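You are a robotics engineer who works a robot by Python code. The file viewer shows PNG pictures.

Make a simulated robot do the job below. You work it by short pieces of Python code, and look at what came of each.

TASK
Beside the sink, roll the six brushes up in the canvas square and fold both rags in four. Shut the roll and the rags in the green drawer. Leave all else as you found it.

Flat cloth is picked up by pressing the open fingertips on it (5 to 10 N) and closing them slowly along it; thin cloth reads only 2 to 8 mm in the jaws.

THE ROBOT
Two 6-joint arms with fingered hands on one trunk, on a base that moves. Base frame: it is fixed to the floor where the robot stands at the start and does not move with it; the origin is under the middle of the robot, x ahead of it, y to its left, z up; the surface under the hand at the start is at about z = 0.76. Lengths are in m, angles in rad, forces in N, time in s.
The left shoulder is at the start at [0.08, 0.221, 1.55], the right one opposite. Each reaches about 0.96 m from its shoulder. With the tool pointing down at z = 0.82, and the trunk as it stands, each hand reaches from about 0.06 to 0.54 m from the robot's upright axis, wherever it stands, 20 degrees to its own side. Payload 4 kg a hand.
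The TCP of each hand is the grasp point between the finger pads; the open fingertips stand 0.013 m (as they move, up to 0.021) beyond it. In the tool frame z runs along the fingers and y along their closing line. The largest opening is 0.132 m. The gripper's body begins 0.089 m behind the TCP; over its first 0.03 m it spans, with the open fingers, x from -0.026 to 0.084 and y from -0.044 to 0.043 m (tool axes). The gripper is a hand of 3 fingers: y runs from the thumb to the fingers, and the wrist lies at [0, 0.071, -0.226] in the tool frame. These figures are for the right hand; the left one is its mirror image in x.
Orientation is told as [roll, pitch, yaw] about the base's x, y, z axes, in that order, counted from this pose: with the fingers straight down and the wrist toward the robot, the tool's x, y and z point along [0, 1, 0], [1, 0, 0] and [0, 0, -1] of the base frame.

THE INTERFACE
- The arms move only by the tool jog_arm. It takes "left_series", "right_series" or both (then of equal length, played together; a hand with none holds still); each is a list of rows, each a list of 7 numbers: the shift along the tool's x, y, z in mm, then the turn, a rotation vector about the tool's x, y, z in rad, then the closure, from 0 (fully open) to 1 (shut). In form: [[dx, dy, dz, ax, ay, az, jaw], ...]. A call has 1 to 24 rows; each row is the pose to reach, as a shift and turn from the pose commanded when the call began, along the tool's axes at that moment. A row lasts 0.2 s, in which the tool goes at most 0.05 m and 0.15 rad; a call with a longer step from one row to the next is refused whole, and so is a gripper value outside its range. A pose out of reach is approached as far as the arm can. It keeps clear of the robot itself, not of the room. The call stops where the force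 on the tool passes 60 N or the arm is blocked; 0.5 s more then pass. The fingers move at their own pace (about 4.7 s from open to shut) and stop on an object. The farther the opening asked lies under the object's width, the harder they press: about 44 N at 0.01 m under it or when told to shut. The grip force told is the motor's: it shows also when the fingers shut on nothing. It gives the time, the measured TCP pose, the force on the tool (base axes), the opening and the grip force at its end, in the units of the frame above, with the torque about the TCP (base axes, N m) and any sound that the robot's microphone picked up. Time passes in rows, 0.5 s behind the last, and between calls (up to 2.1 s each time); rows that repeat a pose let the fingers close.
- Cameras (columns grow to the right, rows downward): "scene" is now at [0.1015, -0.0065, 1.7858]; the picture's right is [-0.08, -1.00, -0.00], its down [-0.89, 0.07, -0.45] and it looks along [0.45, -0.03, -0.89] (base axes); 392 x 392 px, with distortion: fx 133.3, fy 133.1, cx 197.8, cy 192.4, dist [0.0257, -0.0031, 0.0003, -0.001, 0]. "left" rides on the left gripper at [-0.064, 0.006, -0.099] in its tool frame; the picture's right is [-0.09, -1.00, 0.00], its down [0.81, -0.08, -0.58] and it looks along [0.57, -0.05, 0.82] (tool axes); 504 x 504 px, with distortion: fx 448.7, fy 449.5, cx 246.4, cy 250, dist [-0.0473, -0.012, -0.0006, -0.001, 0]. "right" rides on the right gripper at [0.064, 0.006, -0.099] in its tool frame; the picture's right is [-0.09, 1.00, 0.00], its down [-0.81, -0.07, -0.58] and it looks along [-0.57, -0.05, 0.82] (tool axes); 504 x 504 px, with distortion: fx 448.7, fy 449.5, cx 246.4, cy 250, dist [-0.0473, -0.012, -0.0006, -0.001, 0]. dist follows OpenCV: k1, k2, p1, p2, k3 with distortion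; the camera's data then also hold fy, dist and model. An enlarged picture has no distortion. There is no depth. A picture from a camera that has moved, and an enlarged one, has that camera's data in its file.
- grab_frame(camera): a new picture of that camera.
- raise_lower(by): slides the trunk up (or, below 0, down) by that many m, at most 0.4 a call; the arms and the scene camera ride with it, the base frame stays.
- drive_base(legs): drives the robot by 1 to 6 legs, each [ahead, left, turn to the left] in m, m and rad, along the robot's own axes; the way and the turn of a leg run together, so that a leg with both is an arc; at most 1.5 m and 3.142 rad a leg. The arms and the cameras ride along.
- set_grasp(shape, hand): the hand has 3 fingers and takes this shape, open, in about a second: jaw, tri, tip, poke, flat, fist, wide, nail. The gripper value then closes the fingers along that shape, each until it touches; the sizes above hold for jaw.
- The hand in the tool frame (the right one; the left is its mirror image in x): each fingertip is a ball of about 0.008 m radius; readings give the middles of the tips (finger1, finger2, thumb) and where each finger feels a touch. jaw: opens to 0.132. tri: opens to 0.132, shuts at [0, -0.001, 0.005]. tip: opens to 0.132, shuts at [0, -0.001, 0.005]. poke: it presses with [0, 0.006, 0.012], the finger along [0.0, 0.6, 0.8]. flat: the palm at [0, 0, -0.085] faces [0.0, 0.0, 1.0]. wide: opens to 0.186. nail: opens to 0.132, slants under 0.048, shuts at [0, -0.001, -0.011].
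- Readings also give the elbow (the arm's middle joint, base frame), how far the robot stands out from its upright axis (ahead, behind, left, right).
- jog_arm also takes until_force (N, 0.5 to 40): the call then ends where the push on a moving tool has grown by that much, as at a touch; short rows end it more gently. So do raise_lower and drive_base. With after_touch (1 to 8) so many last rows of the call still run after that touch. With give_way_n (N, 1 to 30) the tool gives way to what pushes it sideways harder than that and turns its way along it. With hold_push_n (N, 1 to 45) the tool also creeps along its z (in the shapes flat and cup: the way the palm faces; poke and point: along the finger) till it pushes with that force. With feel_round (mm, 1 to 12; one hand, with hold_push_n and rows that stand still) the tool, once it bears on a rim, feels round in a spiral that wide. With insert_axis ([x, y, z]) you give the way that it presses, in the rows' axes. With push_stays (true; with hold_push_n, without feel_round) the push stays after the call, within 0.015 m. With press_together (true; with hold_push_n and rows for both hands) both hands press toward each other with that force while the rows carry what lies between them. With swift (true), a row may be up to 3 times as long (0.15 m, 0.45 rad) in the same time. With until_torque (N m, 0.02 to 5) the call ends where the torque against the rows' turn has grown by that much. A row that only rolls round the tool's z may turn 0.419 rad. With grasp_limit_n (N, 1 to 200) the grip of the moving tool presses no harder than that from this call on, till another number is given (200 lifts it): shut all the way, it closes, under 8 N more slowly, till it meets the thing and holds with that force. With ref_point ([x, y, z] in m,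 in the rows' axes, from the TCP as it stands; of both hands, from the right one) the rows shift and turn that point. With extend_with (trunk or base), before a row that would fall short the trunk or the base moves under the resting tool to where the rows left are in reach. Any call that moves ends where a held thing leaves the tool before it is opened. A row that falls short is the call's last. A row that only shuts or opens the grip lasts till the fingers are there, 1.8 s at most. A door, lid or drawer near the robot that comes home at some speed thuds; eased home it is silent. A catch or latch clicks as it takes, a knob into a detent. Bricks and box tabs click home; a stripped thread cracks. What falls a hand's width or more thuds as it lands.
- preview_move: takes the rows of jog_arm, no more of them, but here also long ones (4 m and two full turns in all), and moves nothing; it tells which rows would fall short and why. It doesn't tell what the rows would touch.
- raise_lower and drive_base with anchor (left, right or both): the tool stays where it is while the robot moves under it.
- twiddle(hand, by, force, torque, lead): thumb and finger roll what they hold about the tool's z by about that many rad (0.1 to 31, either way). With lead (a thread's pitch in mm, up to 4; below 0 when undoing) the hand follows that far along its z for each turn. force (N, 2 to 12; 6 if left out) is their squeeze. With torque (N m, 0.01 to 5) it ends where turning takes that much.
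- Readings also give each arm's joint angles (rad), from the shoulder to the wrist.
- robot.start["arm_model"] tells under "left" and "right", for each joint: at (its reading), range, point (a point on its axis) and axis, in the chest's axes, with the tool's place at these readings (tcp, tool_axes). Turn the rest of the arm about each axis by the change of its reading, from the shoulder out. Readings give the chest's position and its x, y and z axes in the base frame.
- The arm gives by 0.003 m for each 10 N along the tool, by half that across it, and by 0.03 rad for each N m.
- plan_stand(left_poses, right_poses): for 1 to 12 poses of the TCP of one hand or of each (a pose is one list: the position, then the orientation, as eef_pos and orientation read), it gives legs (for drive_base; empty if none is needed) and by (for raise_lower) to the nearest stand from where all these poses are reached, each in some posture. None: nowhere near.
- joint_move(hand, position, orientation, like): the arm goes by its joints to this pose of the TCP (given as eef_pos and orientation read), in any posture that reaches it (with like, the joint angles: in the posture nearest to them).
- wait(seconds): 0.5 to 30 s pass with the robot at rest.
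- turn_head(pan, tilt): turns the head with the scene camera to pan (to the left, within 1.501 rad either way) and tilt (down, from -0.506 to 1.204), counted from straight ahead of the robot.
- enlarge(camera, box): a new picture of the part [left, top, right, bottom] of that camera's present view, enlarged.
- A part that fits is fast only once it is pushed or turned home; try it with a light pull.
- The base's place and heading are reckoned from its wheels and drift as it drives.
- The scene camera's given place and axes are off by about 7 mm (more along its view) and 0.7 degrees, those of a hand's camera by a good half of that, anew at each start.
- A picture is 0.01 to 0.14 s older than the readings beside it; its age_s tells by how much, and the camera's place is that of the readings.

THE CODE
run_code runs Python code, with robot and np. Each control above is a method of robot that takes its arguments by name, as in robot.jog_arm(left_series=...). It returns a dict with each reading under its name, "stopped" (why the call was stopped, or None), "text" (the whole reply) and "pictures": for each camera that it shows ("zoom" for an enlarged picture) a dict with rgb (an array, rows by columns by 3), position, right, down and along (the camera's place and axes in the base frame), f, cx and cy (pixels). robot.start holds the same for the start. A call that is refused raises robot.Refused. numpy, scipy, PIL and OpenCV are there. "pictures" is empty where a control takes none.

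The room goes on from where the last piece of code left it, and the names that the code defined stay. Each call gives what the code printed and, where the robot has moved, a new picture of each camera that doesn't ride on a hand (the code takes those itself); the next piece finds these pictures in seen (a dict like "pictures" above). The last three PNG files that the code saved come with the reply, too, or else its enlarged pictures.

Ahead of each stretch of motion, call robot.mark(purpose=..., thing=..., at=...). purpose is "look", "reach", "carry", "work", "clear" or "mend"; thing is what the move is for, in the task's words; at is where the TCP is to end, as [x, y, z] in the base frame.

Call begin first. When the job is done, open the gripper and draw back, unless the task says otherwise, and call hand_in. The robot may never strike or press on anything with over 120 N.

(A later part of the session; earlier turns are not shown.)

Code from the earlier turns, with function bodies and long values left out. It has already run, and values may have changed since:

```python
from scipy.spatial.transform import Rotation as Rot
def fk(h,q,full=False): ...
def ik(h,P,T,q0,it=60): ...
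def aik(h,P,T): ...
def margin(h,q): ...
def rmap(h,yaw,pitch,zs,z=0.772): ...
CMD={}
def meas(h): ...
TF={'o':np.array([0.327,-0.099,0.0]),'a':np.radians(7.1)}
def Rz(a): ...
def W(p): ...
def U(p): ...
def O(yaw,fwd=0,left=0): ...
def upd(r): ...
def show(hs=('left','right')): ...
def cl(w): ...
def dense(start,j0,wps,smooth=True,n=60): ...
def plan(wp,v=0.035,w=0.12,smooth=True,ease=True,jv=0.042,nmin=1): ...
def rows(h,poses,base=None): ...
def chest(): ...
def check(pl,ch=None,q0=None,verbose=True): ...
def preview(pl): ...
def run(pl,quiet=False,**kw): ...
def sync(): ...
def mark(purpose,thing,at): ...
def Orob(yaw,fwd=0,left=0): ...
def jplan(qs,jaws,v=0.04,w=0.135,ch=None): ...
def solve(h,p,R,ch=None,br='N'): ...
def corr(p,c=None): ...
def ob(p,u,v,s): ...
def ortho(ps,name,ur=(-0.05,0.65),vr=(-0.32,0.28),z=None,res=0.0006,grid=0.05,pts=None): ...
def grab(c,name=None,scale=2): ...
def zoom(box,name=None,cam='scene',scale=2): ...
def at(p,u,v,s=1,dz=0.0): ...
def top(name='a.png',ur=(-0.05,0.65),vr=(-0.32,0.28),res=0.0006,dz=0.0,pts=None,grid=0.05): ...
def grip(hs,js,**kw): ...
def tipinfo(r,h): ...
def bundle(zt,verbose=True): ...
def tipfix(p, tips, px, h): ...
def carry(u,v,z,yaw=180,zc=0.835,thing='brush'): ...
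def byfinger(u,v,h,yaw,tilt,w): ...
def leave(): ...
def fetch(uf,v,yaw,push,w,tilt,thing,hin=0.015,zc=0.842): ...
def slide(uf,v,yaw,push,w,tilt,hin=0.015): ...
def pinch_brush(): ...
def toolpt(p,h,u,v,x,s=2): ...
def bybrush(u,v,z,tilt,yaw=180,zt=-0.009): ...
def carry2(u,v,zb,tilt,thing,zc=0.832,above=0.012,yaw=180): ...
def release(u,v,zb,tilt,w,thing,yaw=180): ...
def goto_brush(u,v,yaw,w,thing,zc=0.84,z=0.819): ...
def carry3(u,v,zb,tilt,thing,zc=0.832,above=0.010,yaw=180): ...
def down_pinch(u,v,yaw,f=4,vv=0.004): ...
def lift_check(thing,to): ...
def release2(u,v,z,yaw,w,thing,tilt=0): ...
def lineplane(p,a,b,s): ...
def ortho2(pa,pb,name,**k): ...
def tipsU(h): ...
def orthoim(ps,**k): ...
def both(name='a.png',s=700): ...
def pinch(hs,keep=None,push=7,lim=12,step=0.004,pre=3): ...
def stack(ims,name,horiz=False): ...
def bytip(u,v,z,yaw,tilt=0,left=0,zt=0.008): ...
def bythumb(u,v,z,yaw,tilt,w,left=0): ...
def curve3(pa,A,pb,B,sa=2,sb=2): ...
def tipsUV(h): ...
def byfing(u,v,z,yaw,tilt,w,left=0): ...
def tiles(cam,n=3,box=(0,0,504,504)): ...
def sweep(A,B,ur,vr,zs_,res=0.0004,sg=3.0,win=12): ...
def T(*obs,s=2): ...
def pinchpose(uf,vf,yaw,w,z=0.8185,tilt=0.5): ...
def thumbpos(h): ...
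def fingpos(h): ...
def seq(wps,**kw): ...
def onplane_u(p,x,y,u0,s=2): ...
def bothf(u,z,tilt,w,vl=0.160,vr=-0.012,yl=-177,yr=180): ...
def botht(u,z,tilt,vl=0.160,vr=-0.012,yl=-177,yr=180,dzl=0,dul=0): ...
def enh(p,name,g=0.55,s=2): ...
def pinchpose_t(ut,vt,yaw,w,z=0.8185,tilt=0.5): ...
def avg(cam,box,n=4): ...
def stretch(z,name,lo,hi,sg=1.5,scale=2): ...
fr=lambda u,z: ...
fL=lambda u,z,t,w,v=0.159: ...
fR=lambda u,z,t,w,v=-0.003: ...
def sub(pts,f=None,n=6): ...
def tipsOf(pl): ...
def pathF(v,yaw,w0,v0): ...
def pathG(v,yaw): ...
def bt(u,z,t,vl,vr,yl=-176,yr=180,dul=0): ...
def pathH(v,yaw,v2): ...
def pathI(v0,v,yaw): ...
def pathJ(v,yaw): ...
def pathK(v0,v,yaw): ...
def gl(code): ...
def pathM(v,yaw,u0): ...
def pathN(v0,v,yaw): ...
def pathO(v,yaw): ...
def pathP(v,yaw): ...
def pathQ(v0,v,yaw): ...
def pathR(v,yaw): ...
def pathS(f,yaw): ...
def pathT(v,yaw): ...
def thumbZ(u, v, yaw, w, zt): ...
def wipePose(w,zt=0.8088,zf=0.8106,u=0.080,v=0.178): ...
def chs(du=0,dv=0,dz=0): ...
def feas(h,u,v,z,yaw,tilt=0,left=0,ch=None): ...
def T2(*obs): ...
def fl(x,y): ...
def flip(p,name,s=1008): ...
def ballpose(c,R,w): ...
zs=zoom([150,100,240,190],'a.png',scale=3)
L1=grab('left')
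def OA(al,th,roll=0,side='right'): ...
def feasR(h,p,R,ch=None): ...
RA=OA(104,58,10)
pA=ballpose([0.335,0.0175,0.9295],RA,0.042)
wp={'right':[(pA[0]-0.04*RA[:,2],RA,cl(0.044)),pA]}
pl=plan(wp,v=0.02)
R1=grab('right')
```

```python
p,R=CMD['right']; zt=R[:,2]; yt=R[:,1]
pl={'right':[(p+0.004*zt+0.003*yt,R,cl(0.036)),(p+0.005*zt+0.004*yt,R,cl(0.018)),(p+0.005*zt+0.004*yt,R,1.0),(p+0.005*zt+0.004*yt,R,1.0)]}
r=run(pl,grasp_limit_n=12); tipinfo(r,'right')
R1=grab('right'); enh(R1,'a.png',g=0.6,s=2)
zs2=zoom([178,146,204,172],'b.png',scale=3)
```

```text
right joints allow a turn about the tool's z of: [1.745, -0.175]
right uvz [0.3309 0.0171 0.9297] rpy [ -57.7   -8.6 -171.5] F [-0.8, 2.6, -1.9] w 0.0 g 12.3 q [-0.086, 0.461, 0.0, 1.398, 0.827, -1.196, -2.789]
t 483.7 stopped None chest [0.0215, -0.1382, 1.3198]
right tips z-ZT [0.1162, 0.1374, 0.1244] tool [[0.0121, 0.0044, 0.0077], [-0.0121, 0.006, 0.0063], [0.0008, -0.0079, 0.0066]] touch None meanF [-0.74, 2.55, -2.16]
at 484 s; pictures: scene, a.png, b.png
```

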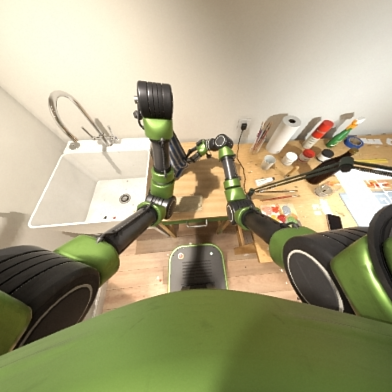

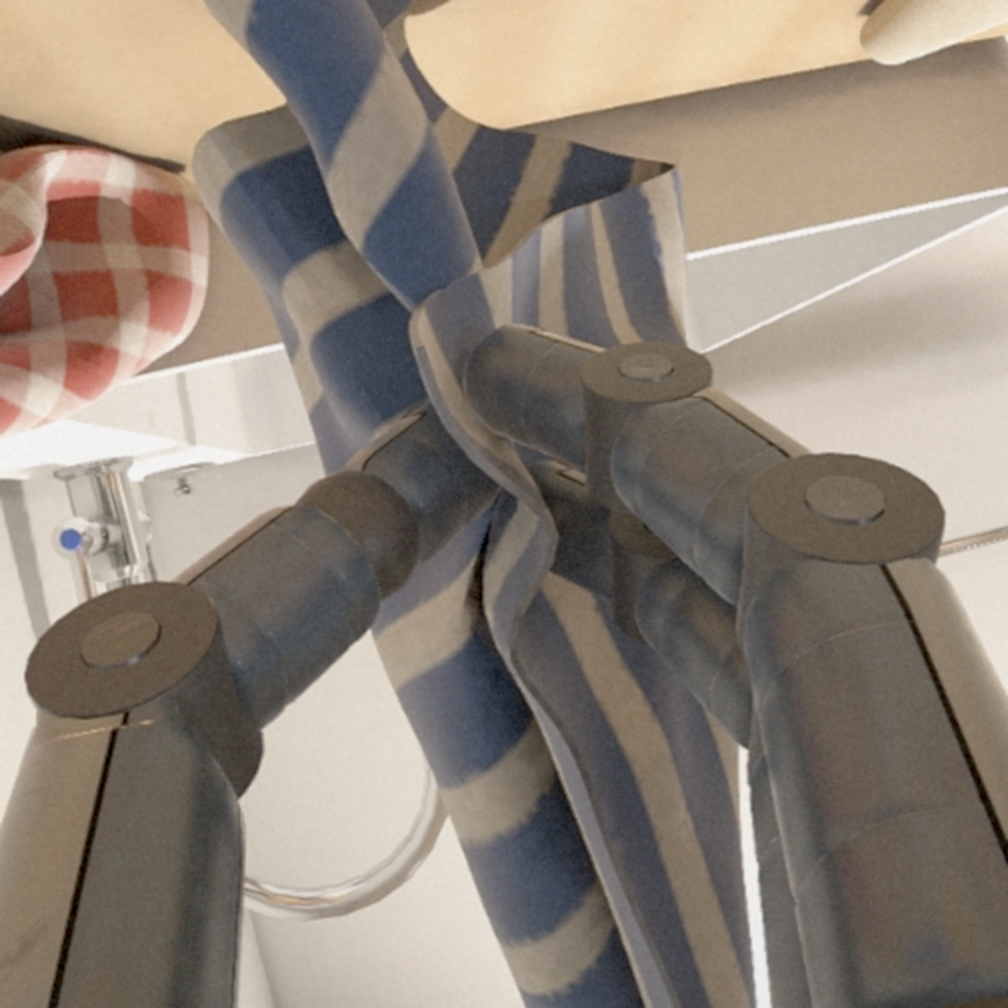

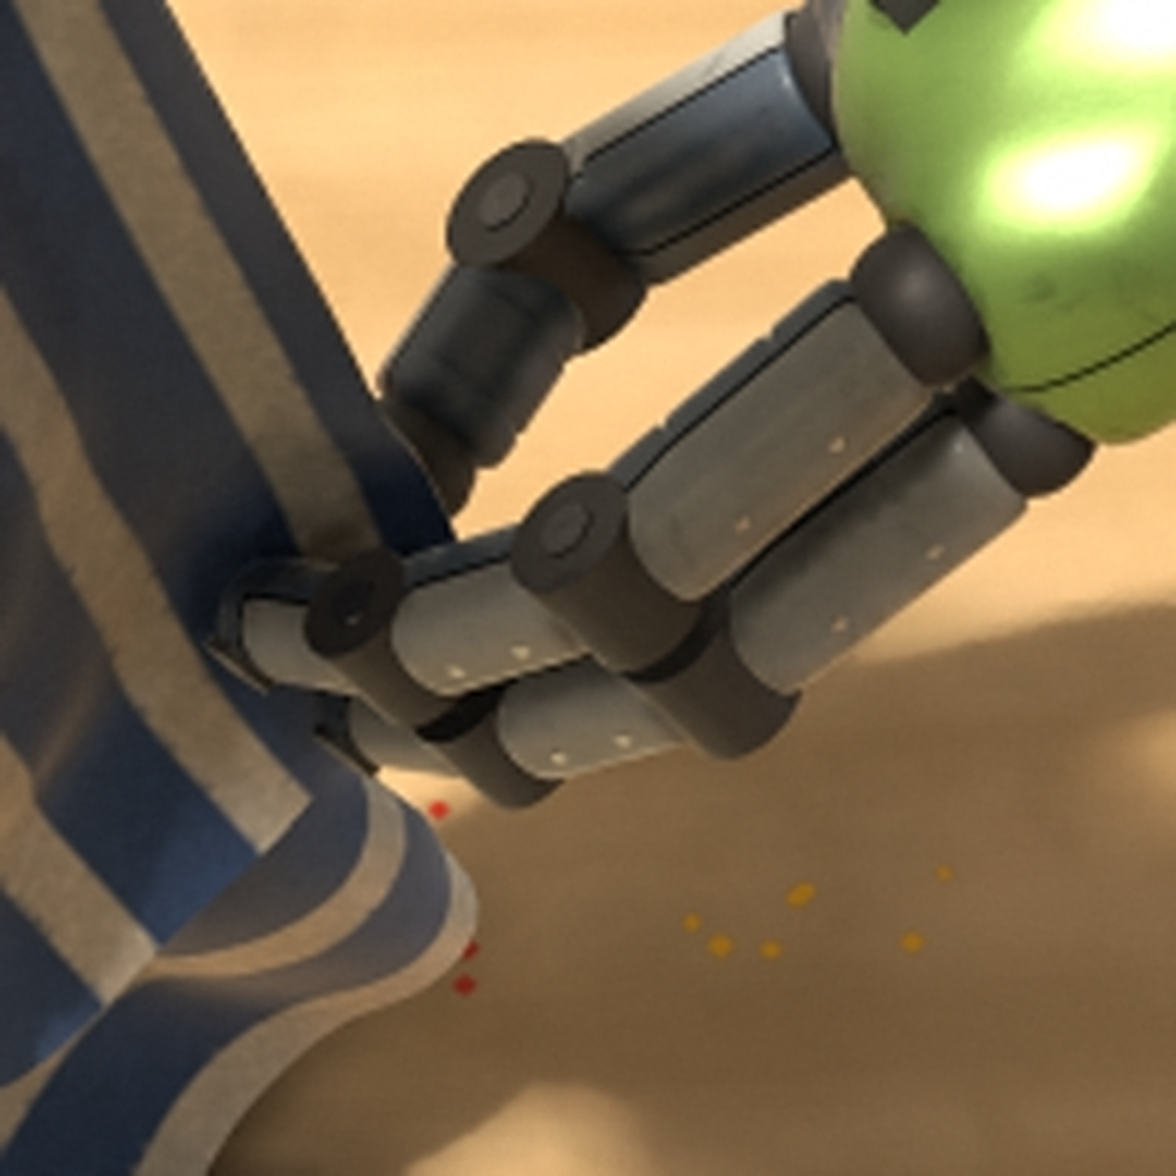

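```python
mark('carry','blue rag',W([0.235,-0.172,1.10]))
wp={'left':[(W([0.28,0.085,1.15]),O(192,24,0),1.0),(W([0.235,0.07,1.10]),O(188,25,0),1.0)],
    'right':[(W([0.29,-0.11,1.02]),O(172,15,25),1.0),(W([0.235,-0.168,1.10]),O(168,25,0),1.0)]}
pl=plan(wp,v=0.03); res=check(pl)
print([round(float(np.linalg.norm(a[0]-b[0])),3) for a,b in zip(pl['left'],pl['right'])])
```

```text
left 11 rows; maxerr 0.0001 bad [] maxdq 0.06 minmargin 0.14 qend [-0.48  0.36  0.    2.34 -0.52 -1.63 -2.84] elbow zmin 0.98
right 11 rows; maxerr 0.0000 bad [] maxdq 0.15 minmargin 0.10 qend [-0.22  0.31  0.    2.44 -0.33 -1.64 -2.91] elbow zmin 0.97
min wrist dist 0.213
[0.248, 0.243, 0.239, 0.235, 0.234, 0.234, 0.235, 0.234, 0.234, 0.235, 0.238]
at 484 s; pictures: none, as the robot has not moved
```

```python
r=run(pl)
zs=zoom([150,120,240,210],'a.png',scale=3)
L,Rr=both('b.png')
```

```text
left joints allow a turn about the tool's z of: [0.175, -0.873] | right joints allow a turn about the tool's z of: [0.873, 0.0]
left uvz [0.2357 0.0704 1.0992] rpy [   3.8   24.6 -171.3] F [0.4, 0.7, -0.1] w 0.0 g 12.0 q [-0.473, 0.354, 0.0, 2.353, -0.515, -1.637, -2.843]
right uvz [ 0.2345 -0.1675  1.1005] rpy [ -5.4  24.1 166.7] F [-1.0, 1.6, 0.1] w 0.0 g 11.4 q [-0.229, 0.314, 0.0, 2.443, -0.339, -1.655, -2.906]
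t 486.6 stopped None chest [0.0205, -0.1382, 1.3198]
at 487 s; pictures: scene, a.png, b.png
```

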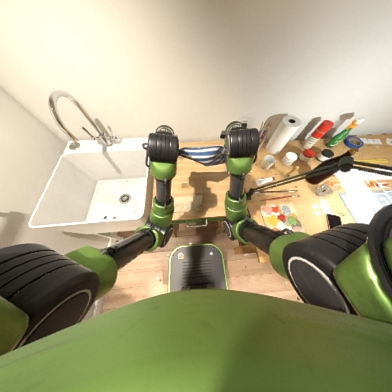

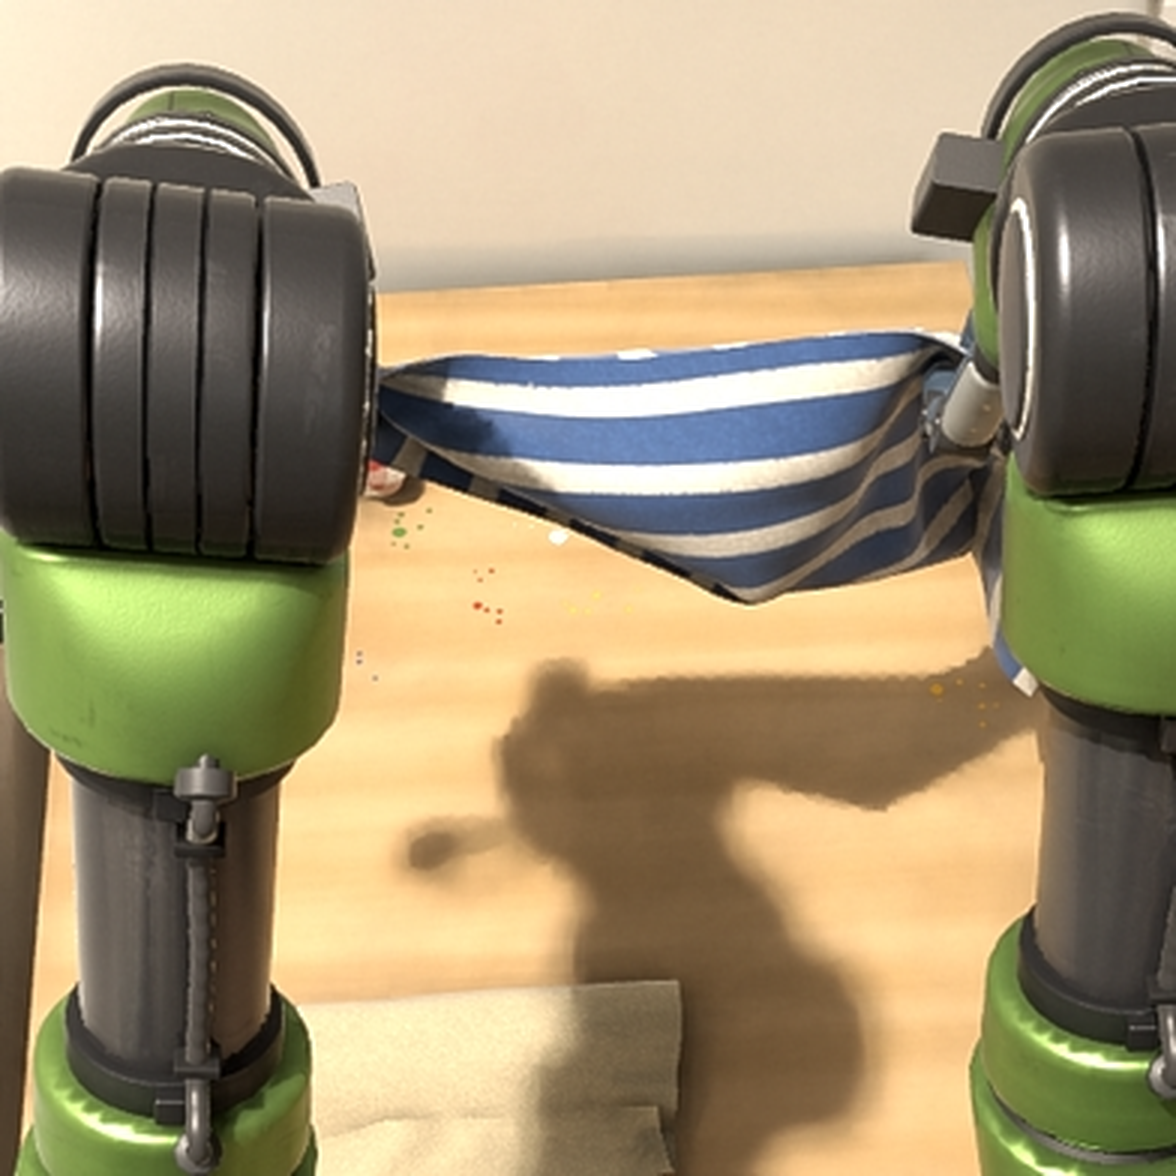

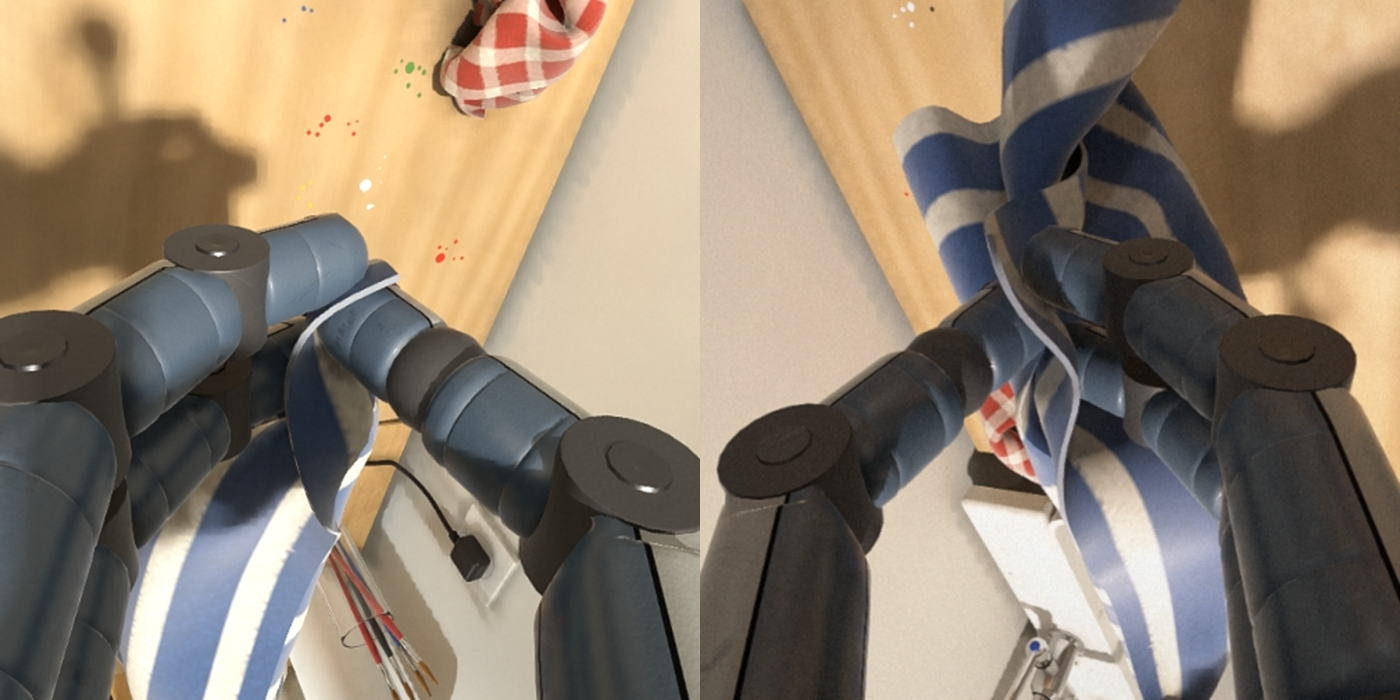

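```python
z=zoom([120,80,380,340],cam='right'); enh(z,'a.png',g=0.55,s=2)
z=zoom([205,135,245,175]); enh(z,'b.png',g=0.7,s=3)
z=zoom([60,250,310,500],cam='left'); enh(z,'c.png',g=0.7,s=2)
```

```text
at 488 s; pictures: a.png, b.png, c.png
```

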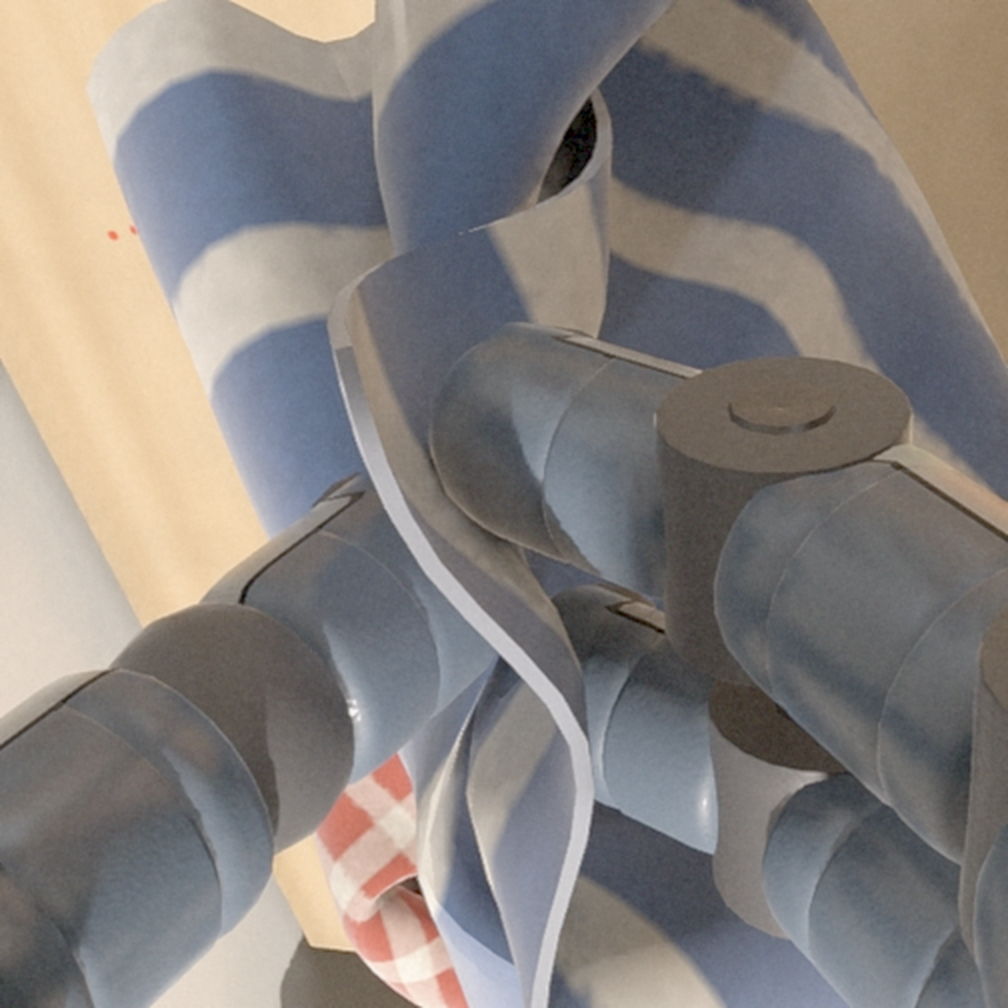

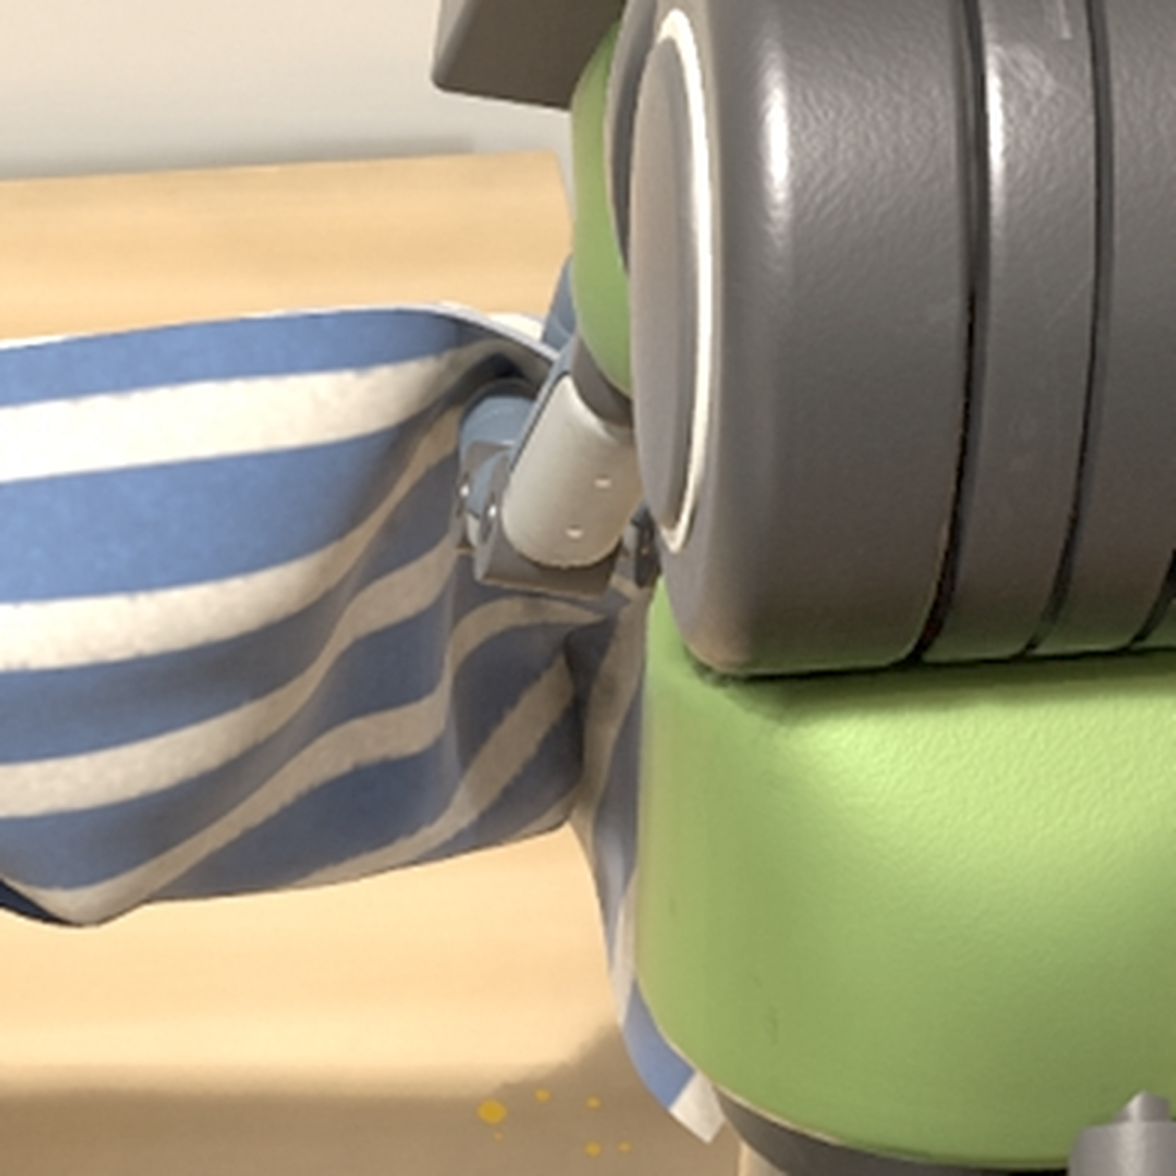

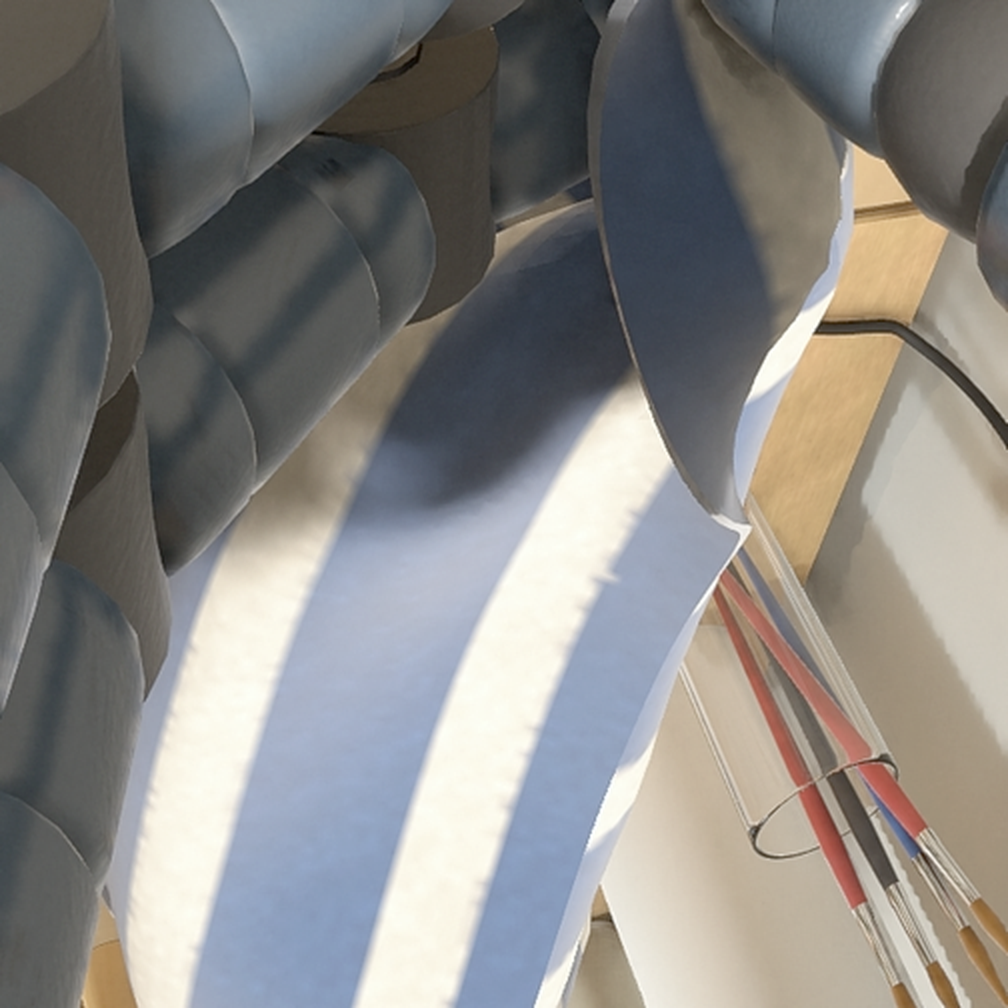

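```python
RA2=OA(92,58,4)
mark('mend','blue rag',W([0.262,-0.008,0.938]))
wp={'left':[(W([0.255,0.072,1.145]),O(191,24,0),1.0),(W([0.275,0.07,1.17]),O(192,22,0),1.0)],
    'right':[(W([0.25,-0.115,1.01]),O(170,14,28),1.0),(W([0.262,-0.008,0.940]),RA2,1.0)]}
pl=plan(wp,v=0.03); res=check(pl)
print([round(float(np.linalg.norm(a[0]-b[0])),3) for a,b in zip(pl['left'],pl['right'])])
r=run(pl)
R1=grab('right'); flip(R1,'a.png')
zs2=zoom([170,140,215,185],'b.png',scale=3)
```

```text
left 11 rows; maxerr 0.0002 bad [] maxdq 0.04 minmargin 0.12 qend [-0.43  0.63  0.    2.19 -0.52 -1.8  -2.88] elbow zmin 0.99
right 11 rows; maxerr 0.0000 bad [] maxdq 0.12 minmargin 0.13 qend [-0.06  0.18  0.    1.81  0.74 -1.15 -2.66] elbow zmin 0.96
min wrist dist 0.221
[0.235, 0.232, 0.23, 0.23, 0.23, 0.232, 0.233, 0.235, 0.238, 0.241, 0.243]
left joints allow a turn about the tool's z of: [0.175, -0.698] | right joints allow a turn about the tool's z of: [1.396, -0.175]
left uvz [0.2754 0.0699 1.1692] rpy [   4.8   21.6 -167.1] F [-0.1, 0.6, 0.2] w 0.0 g 11.7 q [-0.429, 0.628, 0.0, 2.208, -0.525, -1.799, -2.882]
right uvz [ 0.2614 -0.0078  0.9402] rpy [-57.9  -3.7 179.8] F [-1.4, 2.8, -1.8] w 0.0 g 12.1 q [-0.059, 0.175, 0.0, 1.827, 0.733, -1.152, -2.651]
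t 490.4 stopped None chest [0.0208, -0.1384, 1.3198]
at 491 s; pictures: scene, a.png, b.png
```

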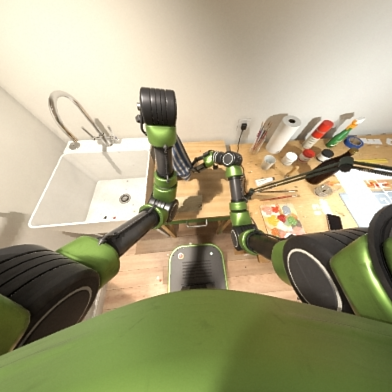

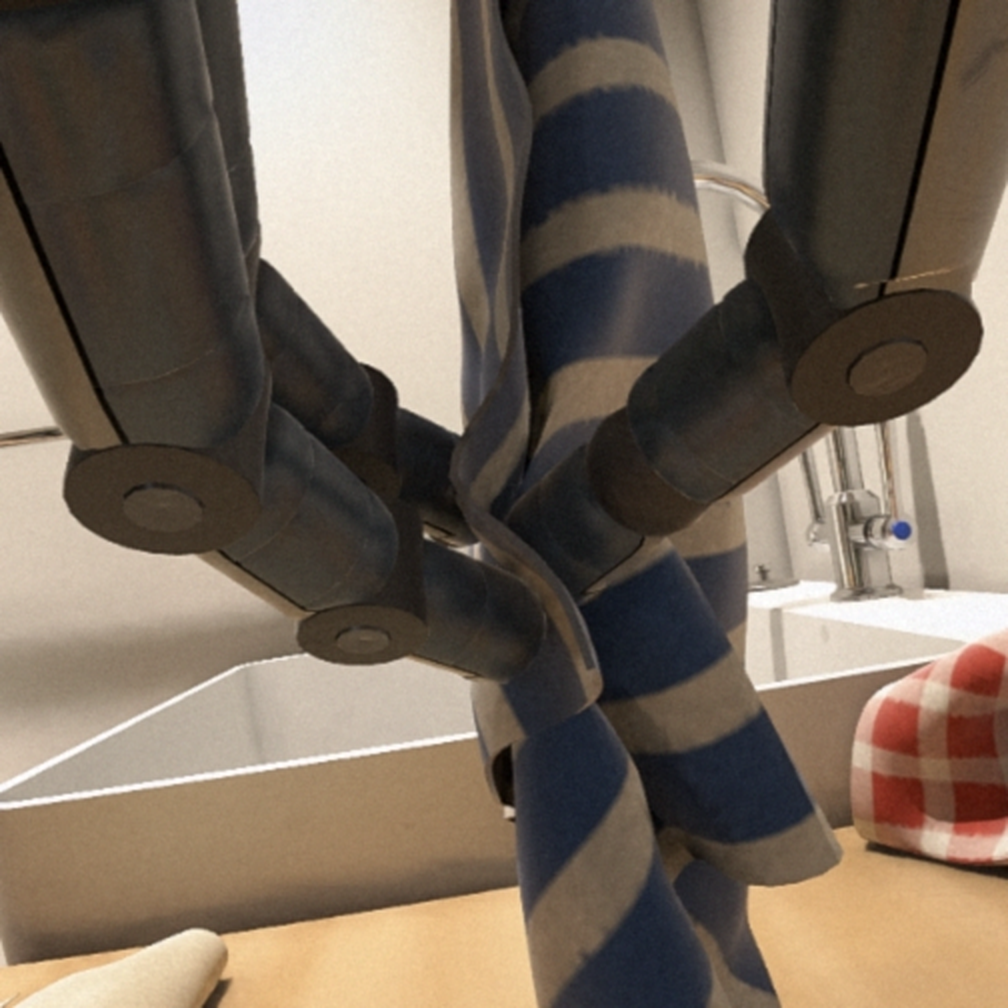

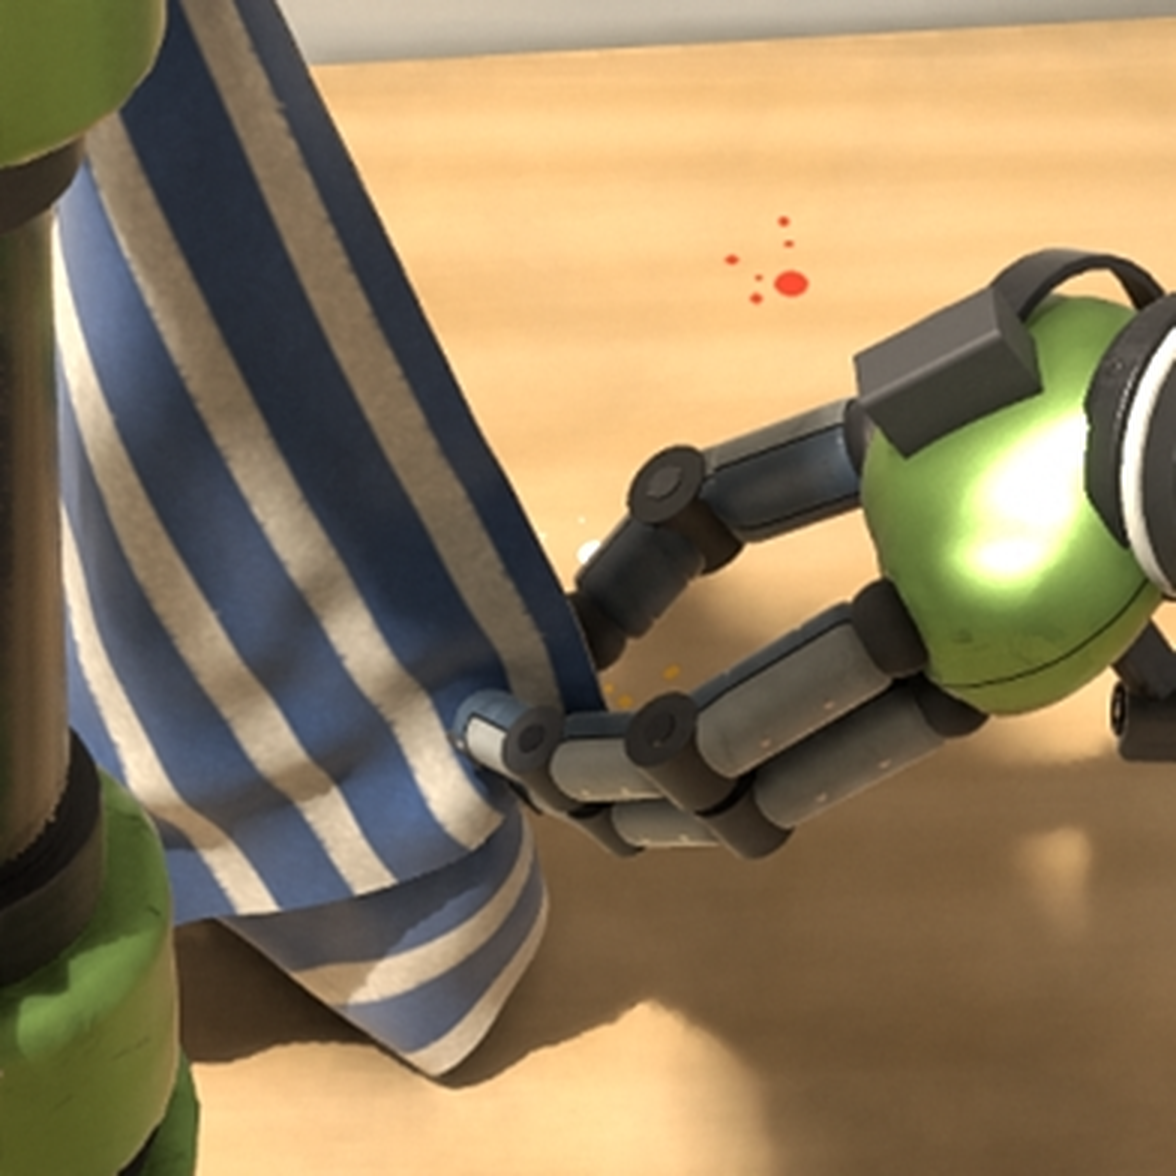

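```python
p,R=CMD['right']; zt=R[:,2]; yt=R[:,1]
pl={'right':[(p,R,cl(0.016)),(p-0.002*zt,R,cl(0.02)),(p-0.004*zt,R,cl(0.02))]}
r=run(pl)
R1=grab('right'); flip(R1,'a.png')
zs2=zoom([170,140,215,185],'b.png',scale=3)
```

```text
right joints allow a turn about the tool's z of: [1.396, -0.175]
right uvz [ 0.2613 -0.0107  0.9422] rpy [-58.   -3.7 179.8] F [-0.9, 3.0, -2.3] w 0.0208 g 0.1 q [-0.052, 0.175, 0.0, 1.833, 0.737, -1.161, -2.651]
t 492.7 stopped None chest [0.0209, -0.1385, 1.3198]
at 493 s; pictures: scene, a.png, b.png
```

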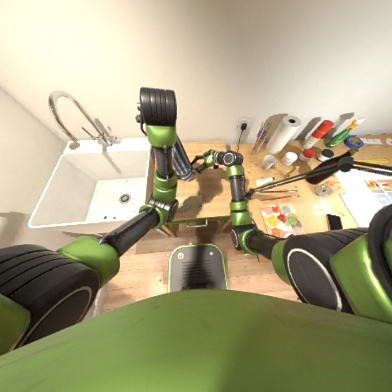

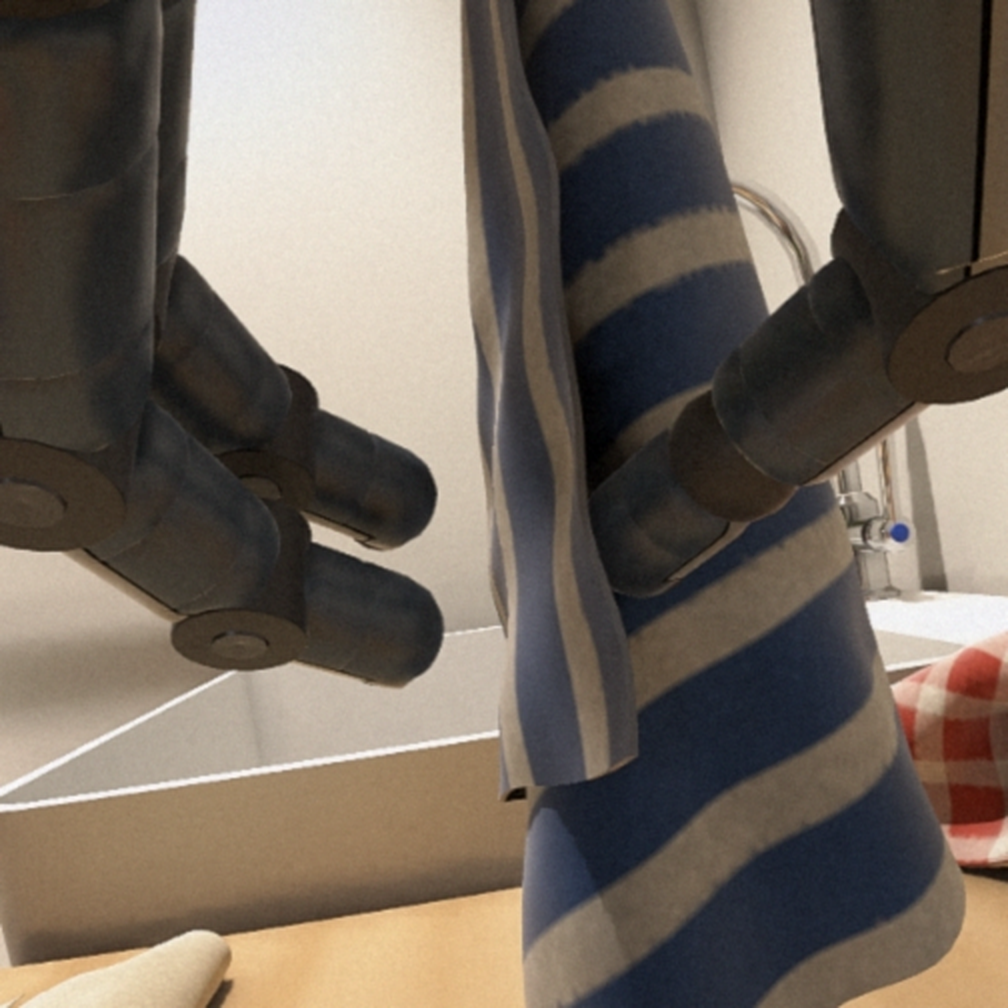

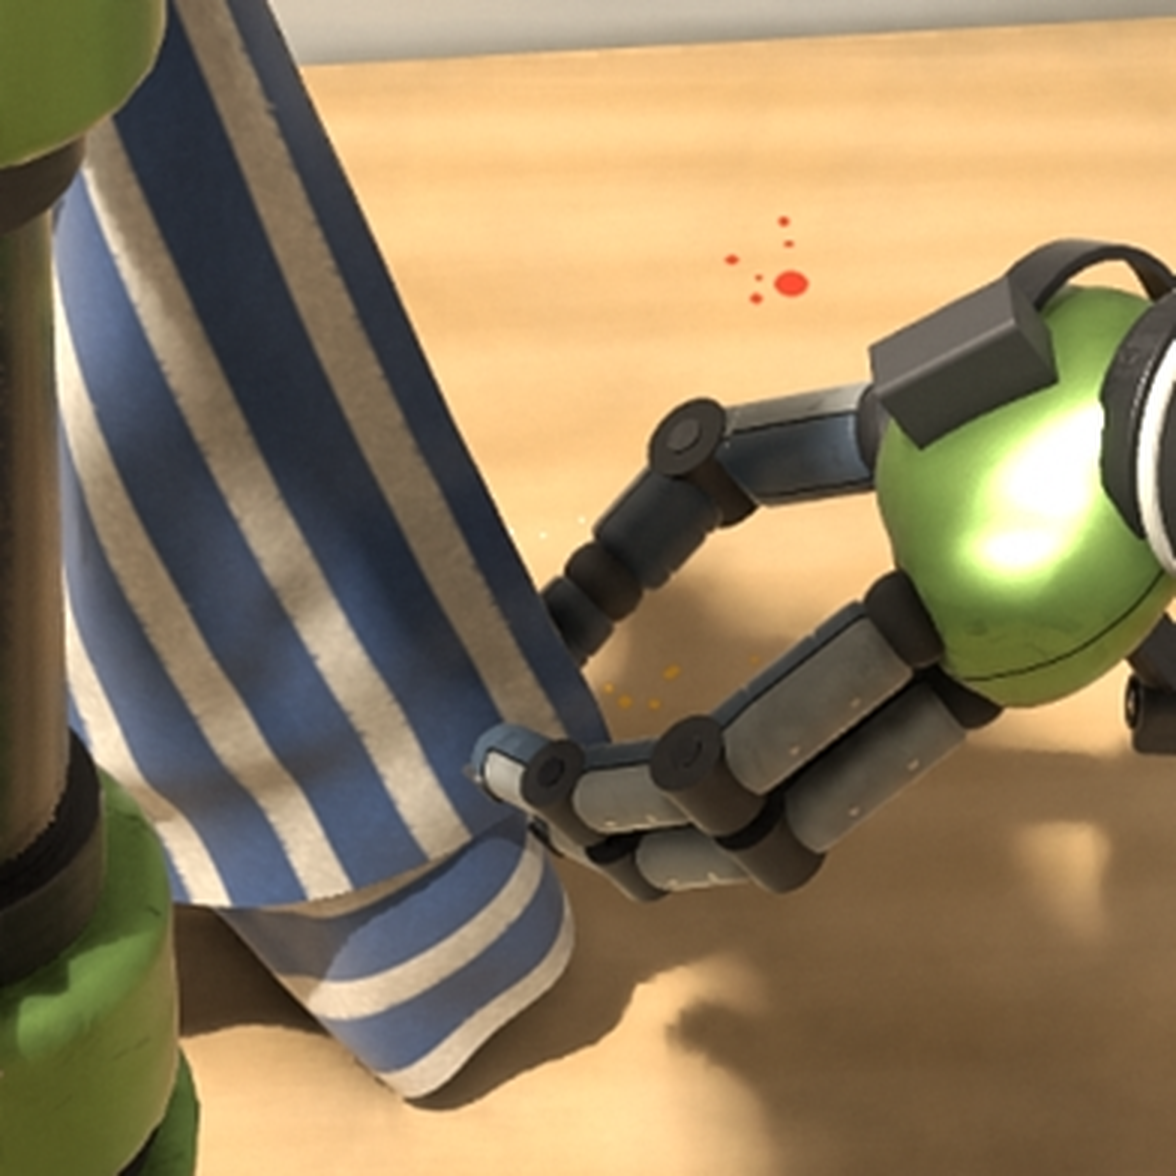

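```python
print('s2 far',T2((R1,)+fl(584,780)+(2,),(zs2,472,838,3)), T2((R1,)+fl(533,783)+(2,),(zs2,472,838,3)))
print('edge'); curve3(R1,[fl(636,700),fl(622,620),fl(598,540),fl(580,420)],zs2,[(640,790),(608,738),(560,640),(500,520),(420,340)],2,3)
print(np.round(tipsU('right'),4))
for dz in (0.105,0.115,0.125): print(dz,[np.round(at(zs2,x,y,3,dz),4).tolist() for x,y in [(472,838),(428,860),(352,890),(608,738)]])
z=zoom([130,130,300,300],cam='right'); enh(z,'a.png',g=0.5,s=2)
```

```text
s2 far (array([0.2668, 0.0132, 0.8977]), [[6.5, -6.6], [-0.7, -4.5]]) (array([0.2608, 0.0128, 0.9006]), [[-0.2, 0.3], [0.0, 0.3]])
edge
(371, 307) [([0.2745, -0.0187, 0.9173], [606.0, 735.0], np.float64(0.1))]
(385, 387) [([0.2748, -0.0158, 0.9279], [592.0, 705.0], np.float64(0.1))]
(409, 467) [([0.2735, -0.0132, 0.9393], [579.0, 678.0], np.float64(0.1))]
(427, 587) [([0.2743, -0.0082, 0.9573], [552.0, 624.0], np.float64(0.1))]
[[ 2.418e-01 -1.310e-02  9.306e-01]
 [ 2.442e-01  4.000e-04  9.507e-01]
 [ 2.797e-01 -7.300e-03  9.385e-01]]
0.105 [[0.2578, 0.0127, 0.905], [0.2527, 0.0228, 0.905], [0.246, 0.0398, 0.905], [0.2828, -0.0193, 0.905]]
0.115 [[0.2507, 0.0125, 0.915], [0.2456, 0.0223, 0.915], [0.239, 0.0392, 0.915], [0.2753, -0.019, 0.915]]
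0.125 [[0.2436, 0.0122, 0.925], [0.2386, 0.0219, 0.925], [0.2321, 0.0385, 0.925], [0.2678, -0.0188, 0.925]]
at 493 s; pictures: a.png
```

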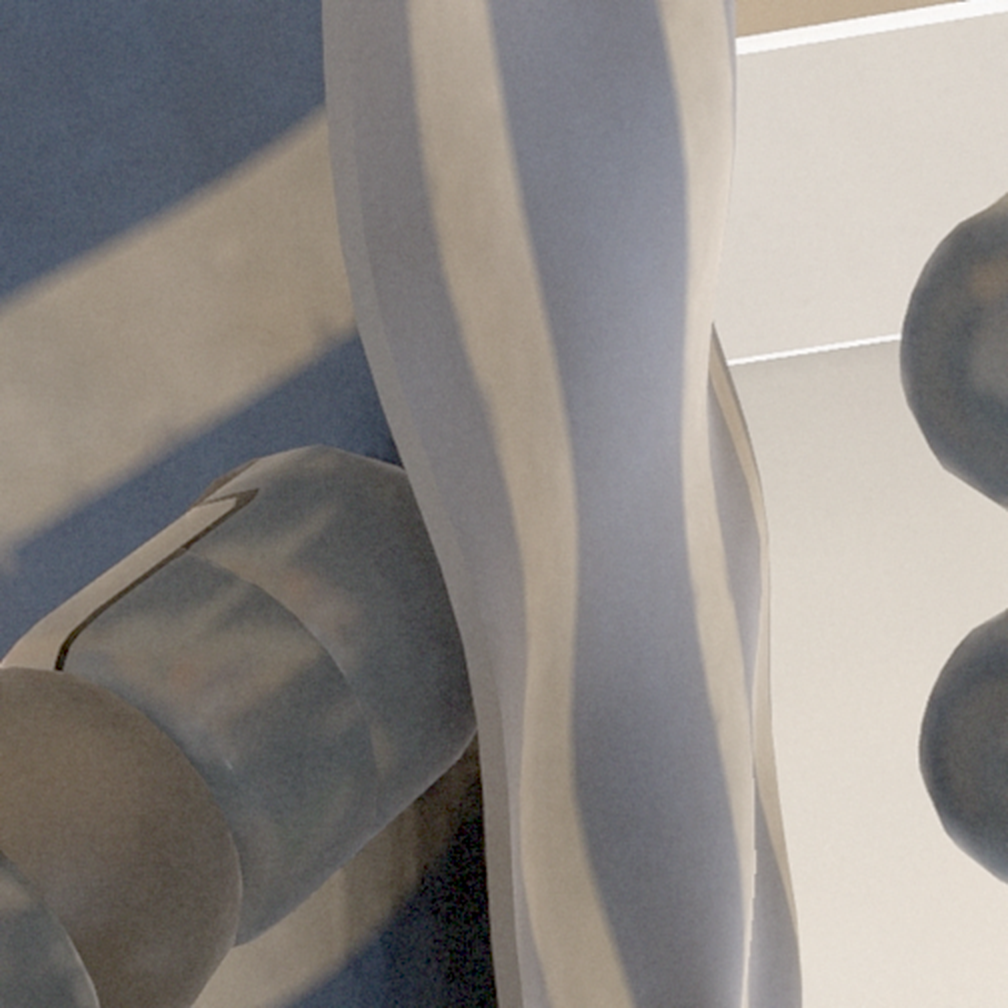

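```python
p,R=CMD['right']; zt=R[:,2]; yt=R[:,1]
p1=p+W([0,0.003,-0.0145])-W([0,0,0])
pl={'right':[((p+p1)/2,R,cl(0.02)),(p1,R,cl(0.02)),(p1-0.003*yt,R,cl(0.014)),(p1-0.006*yt,R,cl(0.007)),(p1-0.009*yt,R,1.0),(p1-0.009*yt,R,1.0),(p1-0.009*yt,R,1.0)]}
r=run(pl,grasp_limit_n=12); tipinfo(r,'right')
R1=grab('right'); flip(R1,'a.png')
```

```text
right joints allow a turn about the tool's z of: [1.571, -0.175]
right uvz [ 0.2702 -0.0088  0.9272] rpy [-58.   -3.7 179.7] F [-1.7, 3.6, -2.5] w 0.0 g 7.0 q [-0.056, 0.187, 0.0, 1.773, 0.749, -1.122, -2.686]
t 494.9 stopped None chest [0.0209, -0.1384, 1.3198]
right tips z-ZT [0.1141, 0.134, 0.1241] tool [[0.0118, 0.0045, 0.0064], [-0.0119, 0.0048, 0.0068], [-0.0006, -0.0081, 0.0058]] touch None meanF [-1.75, 3.49, -2.18]
at 495 s; pictures: scene, a.png
```

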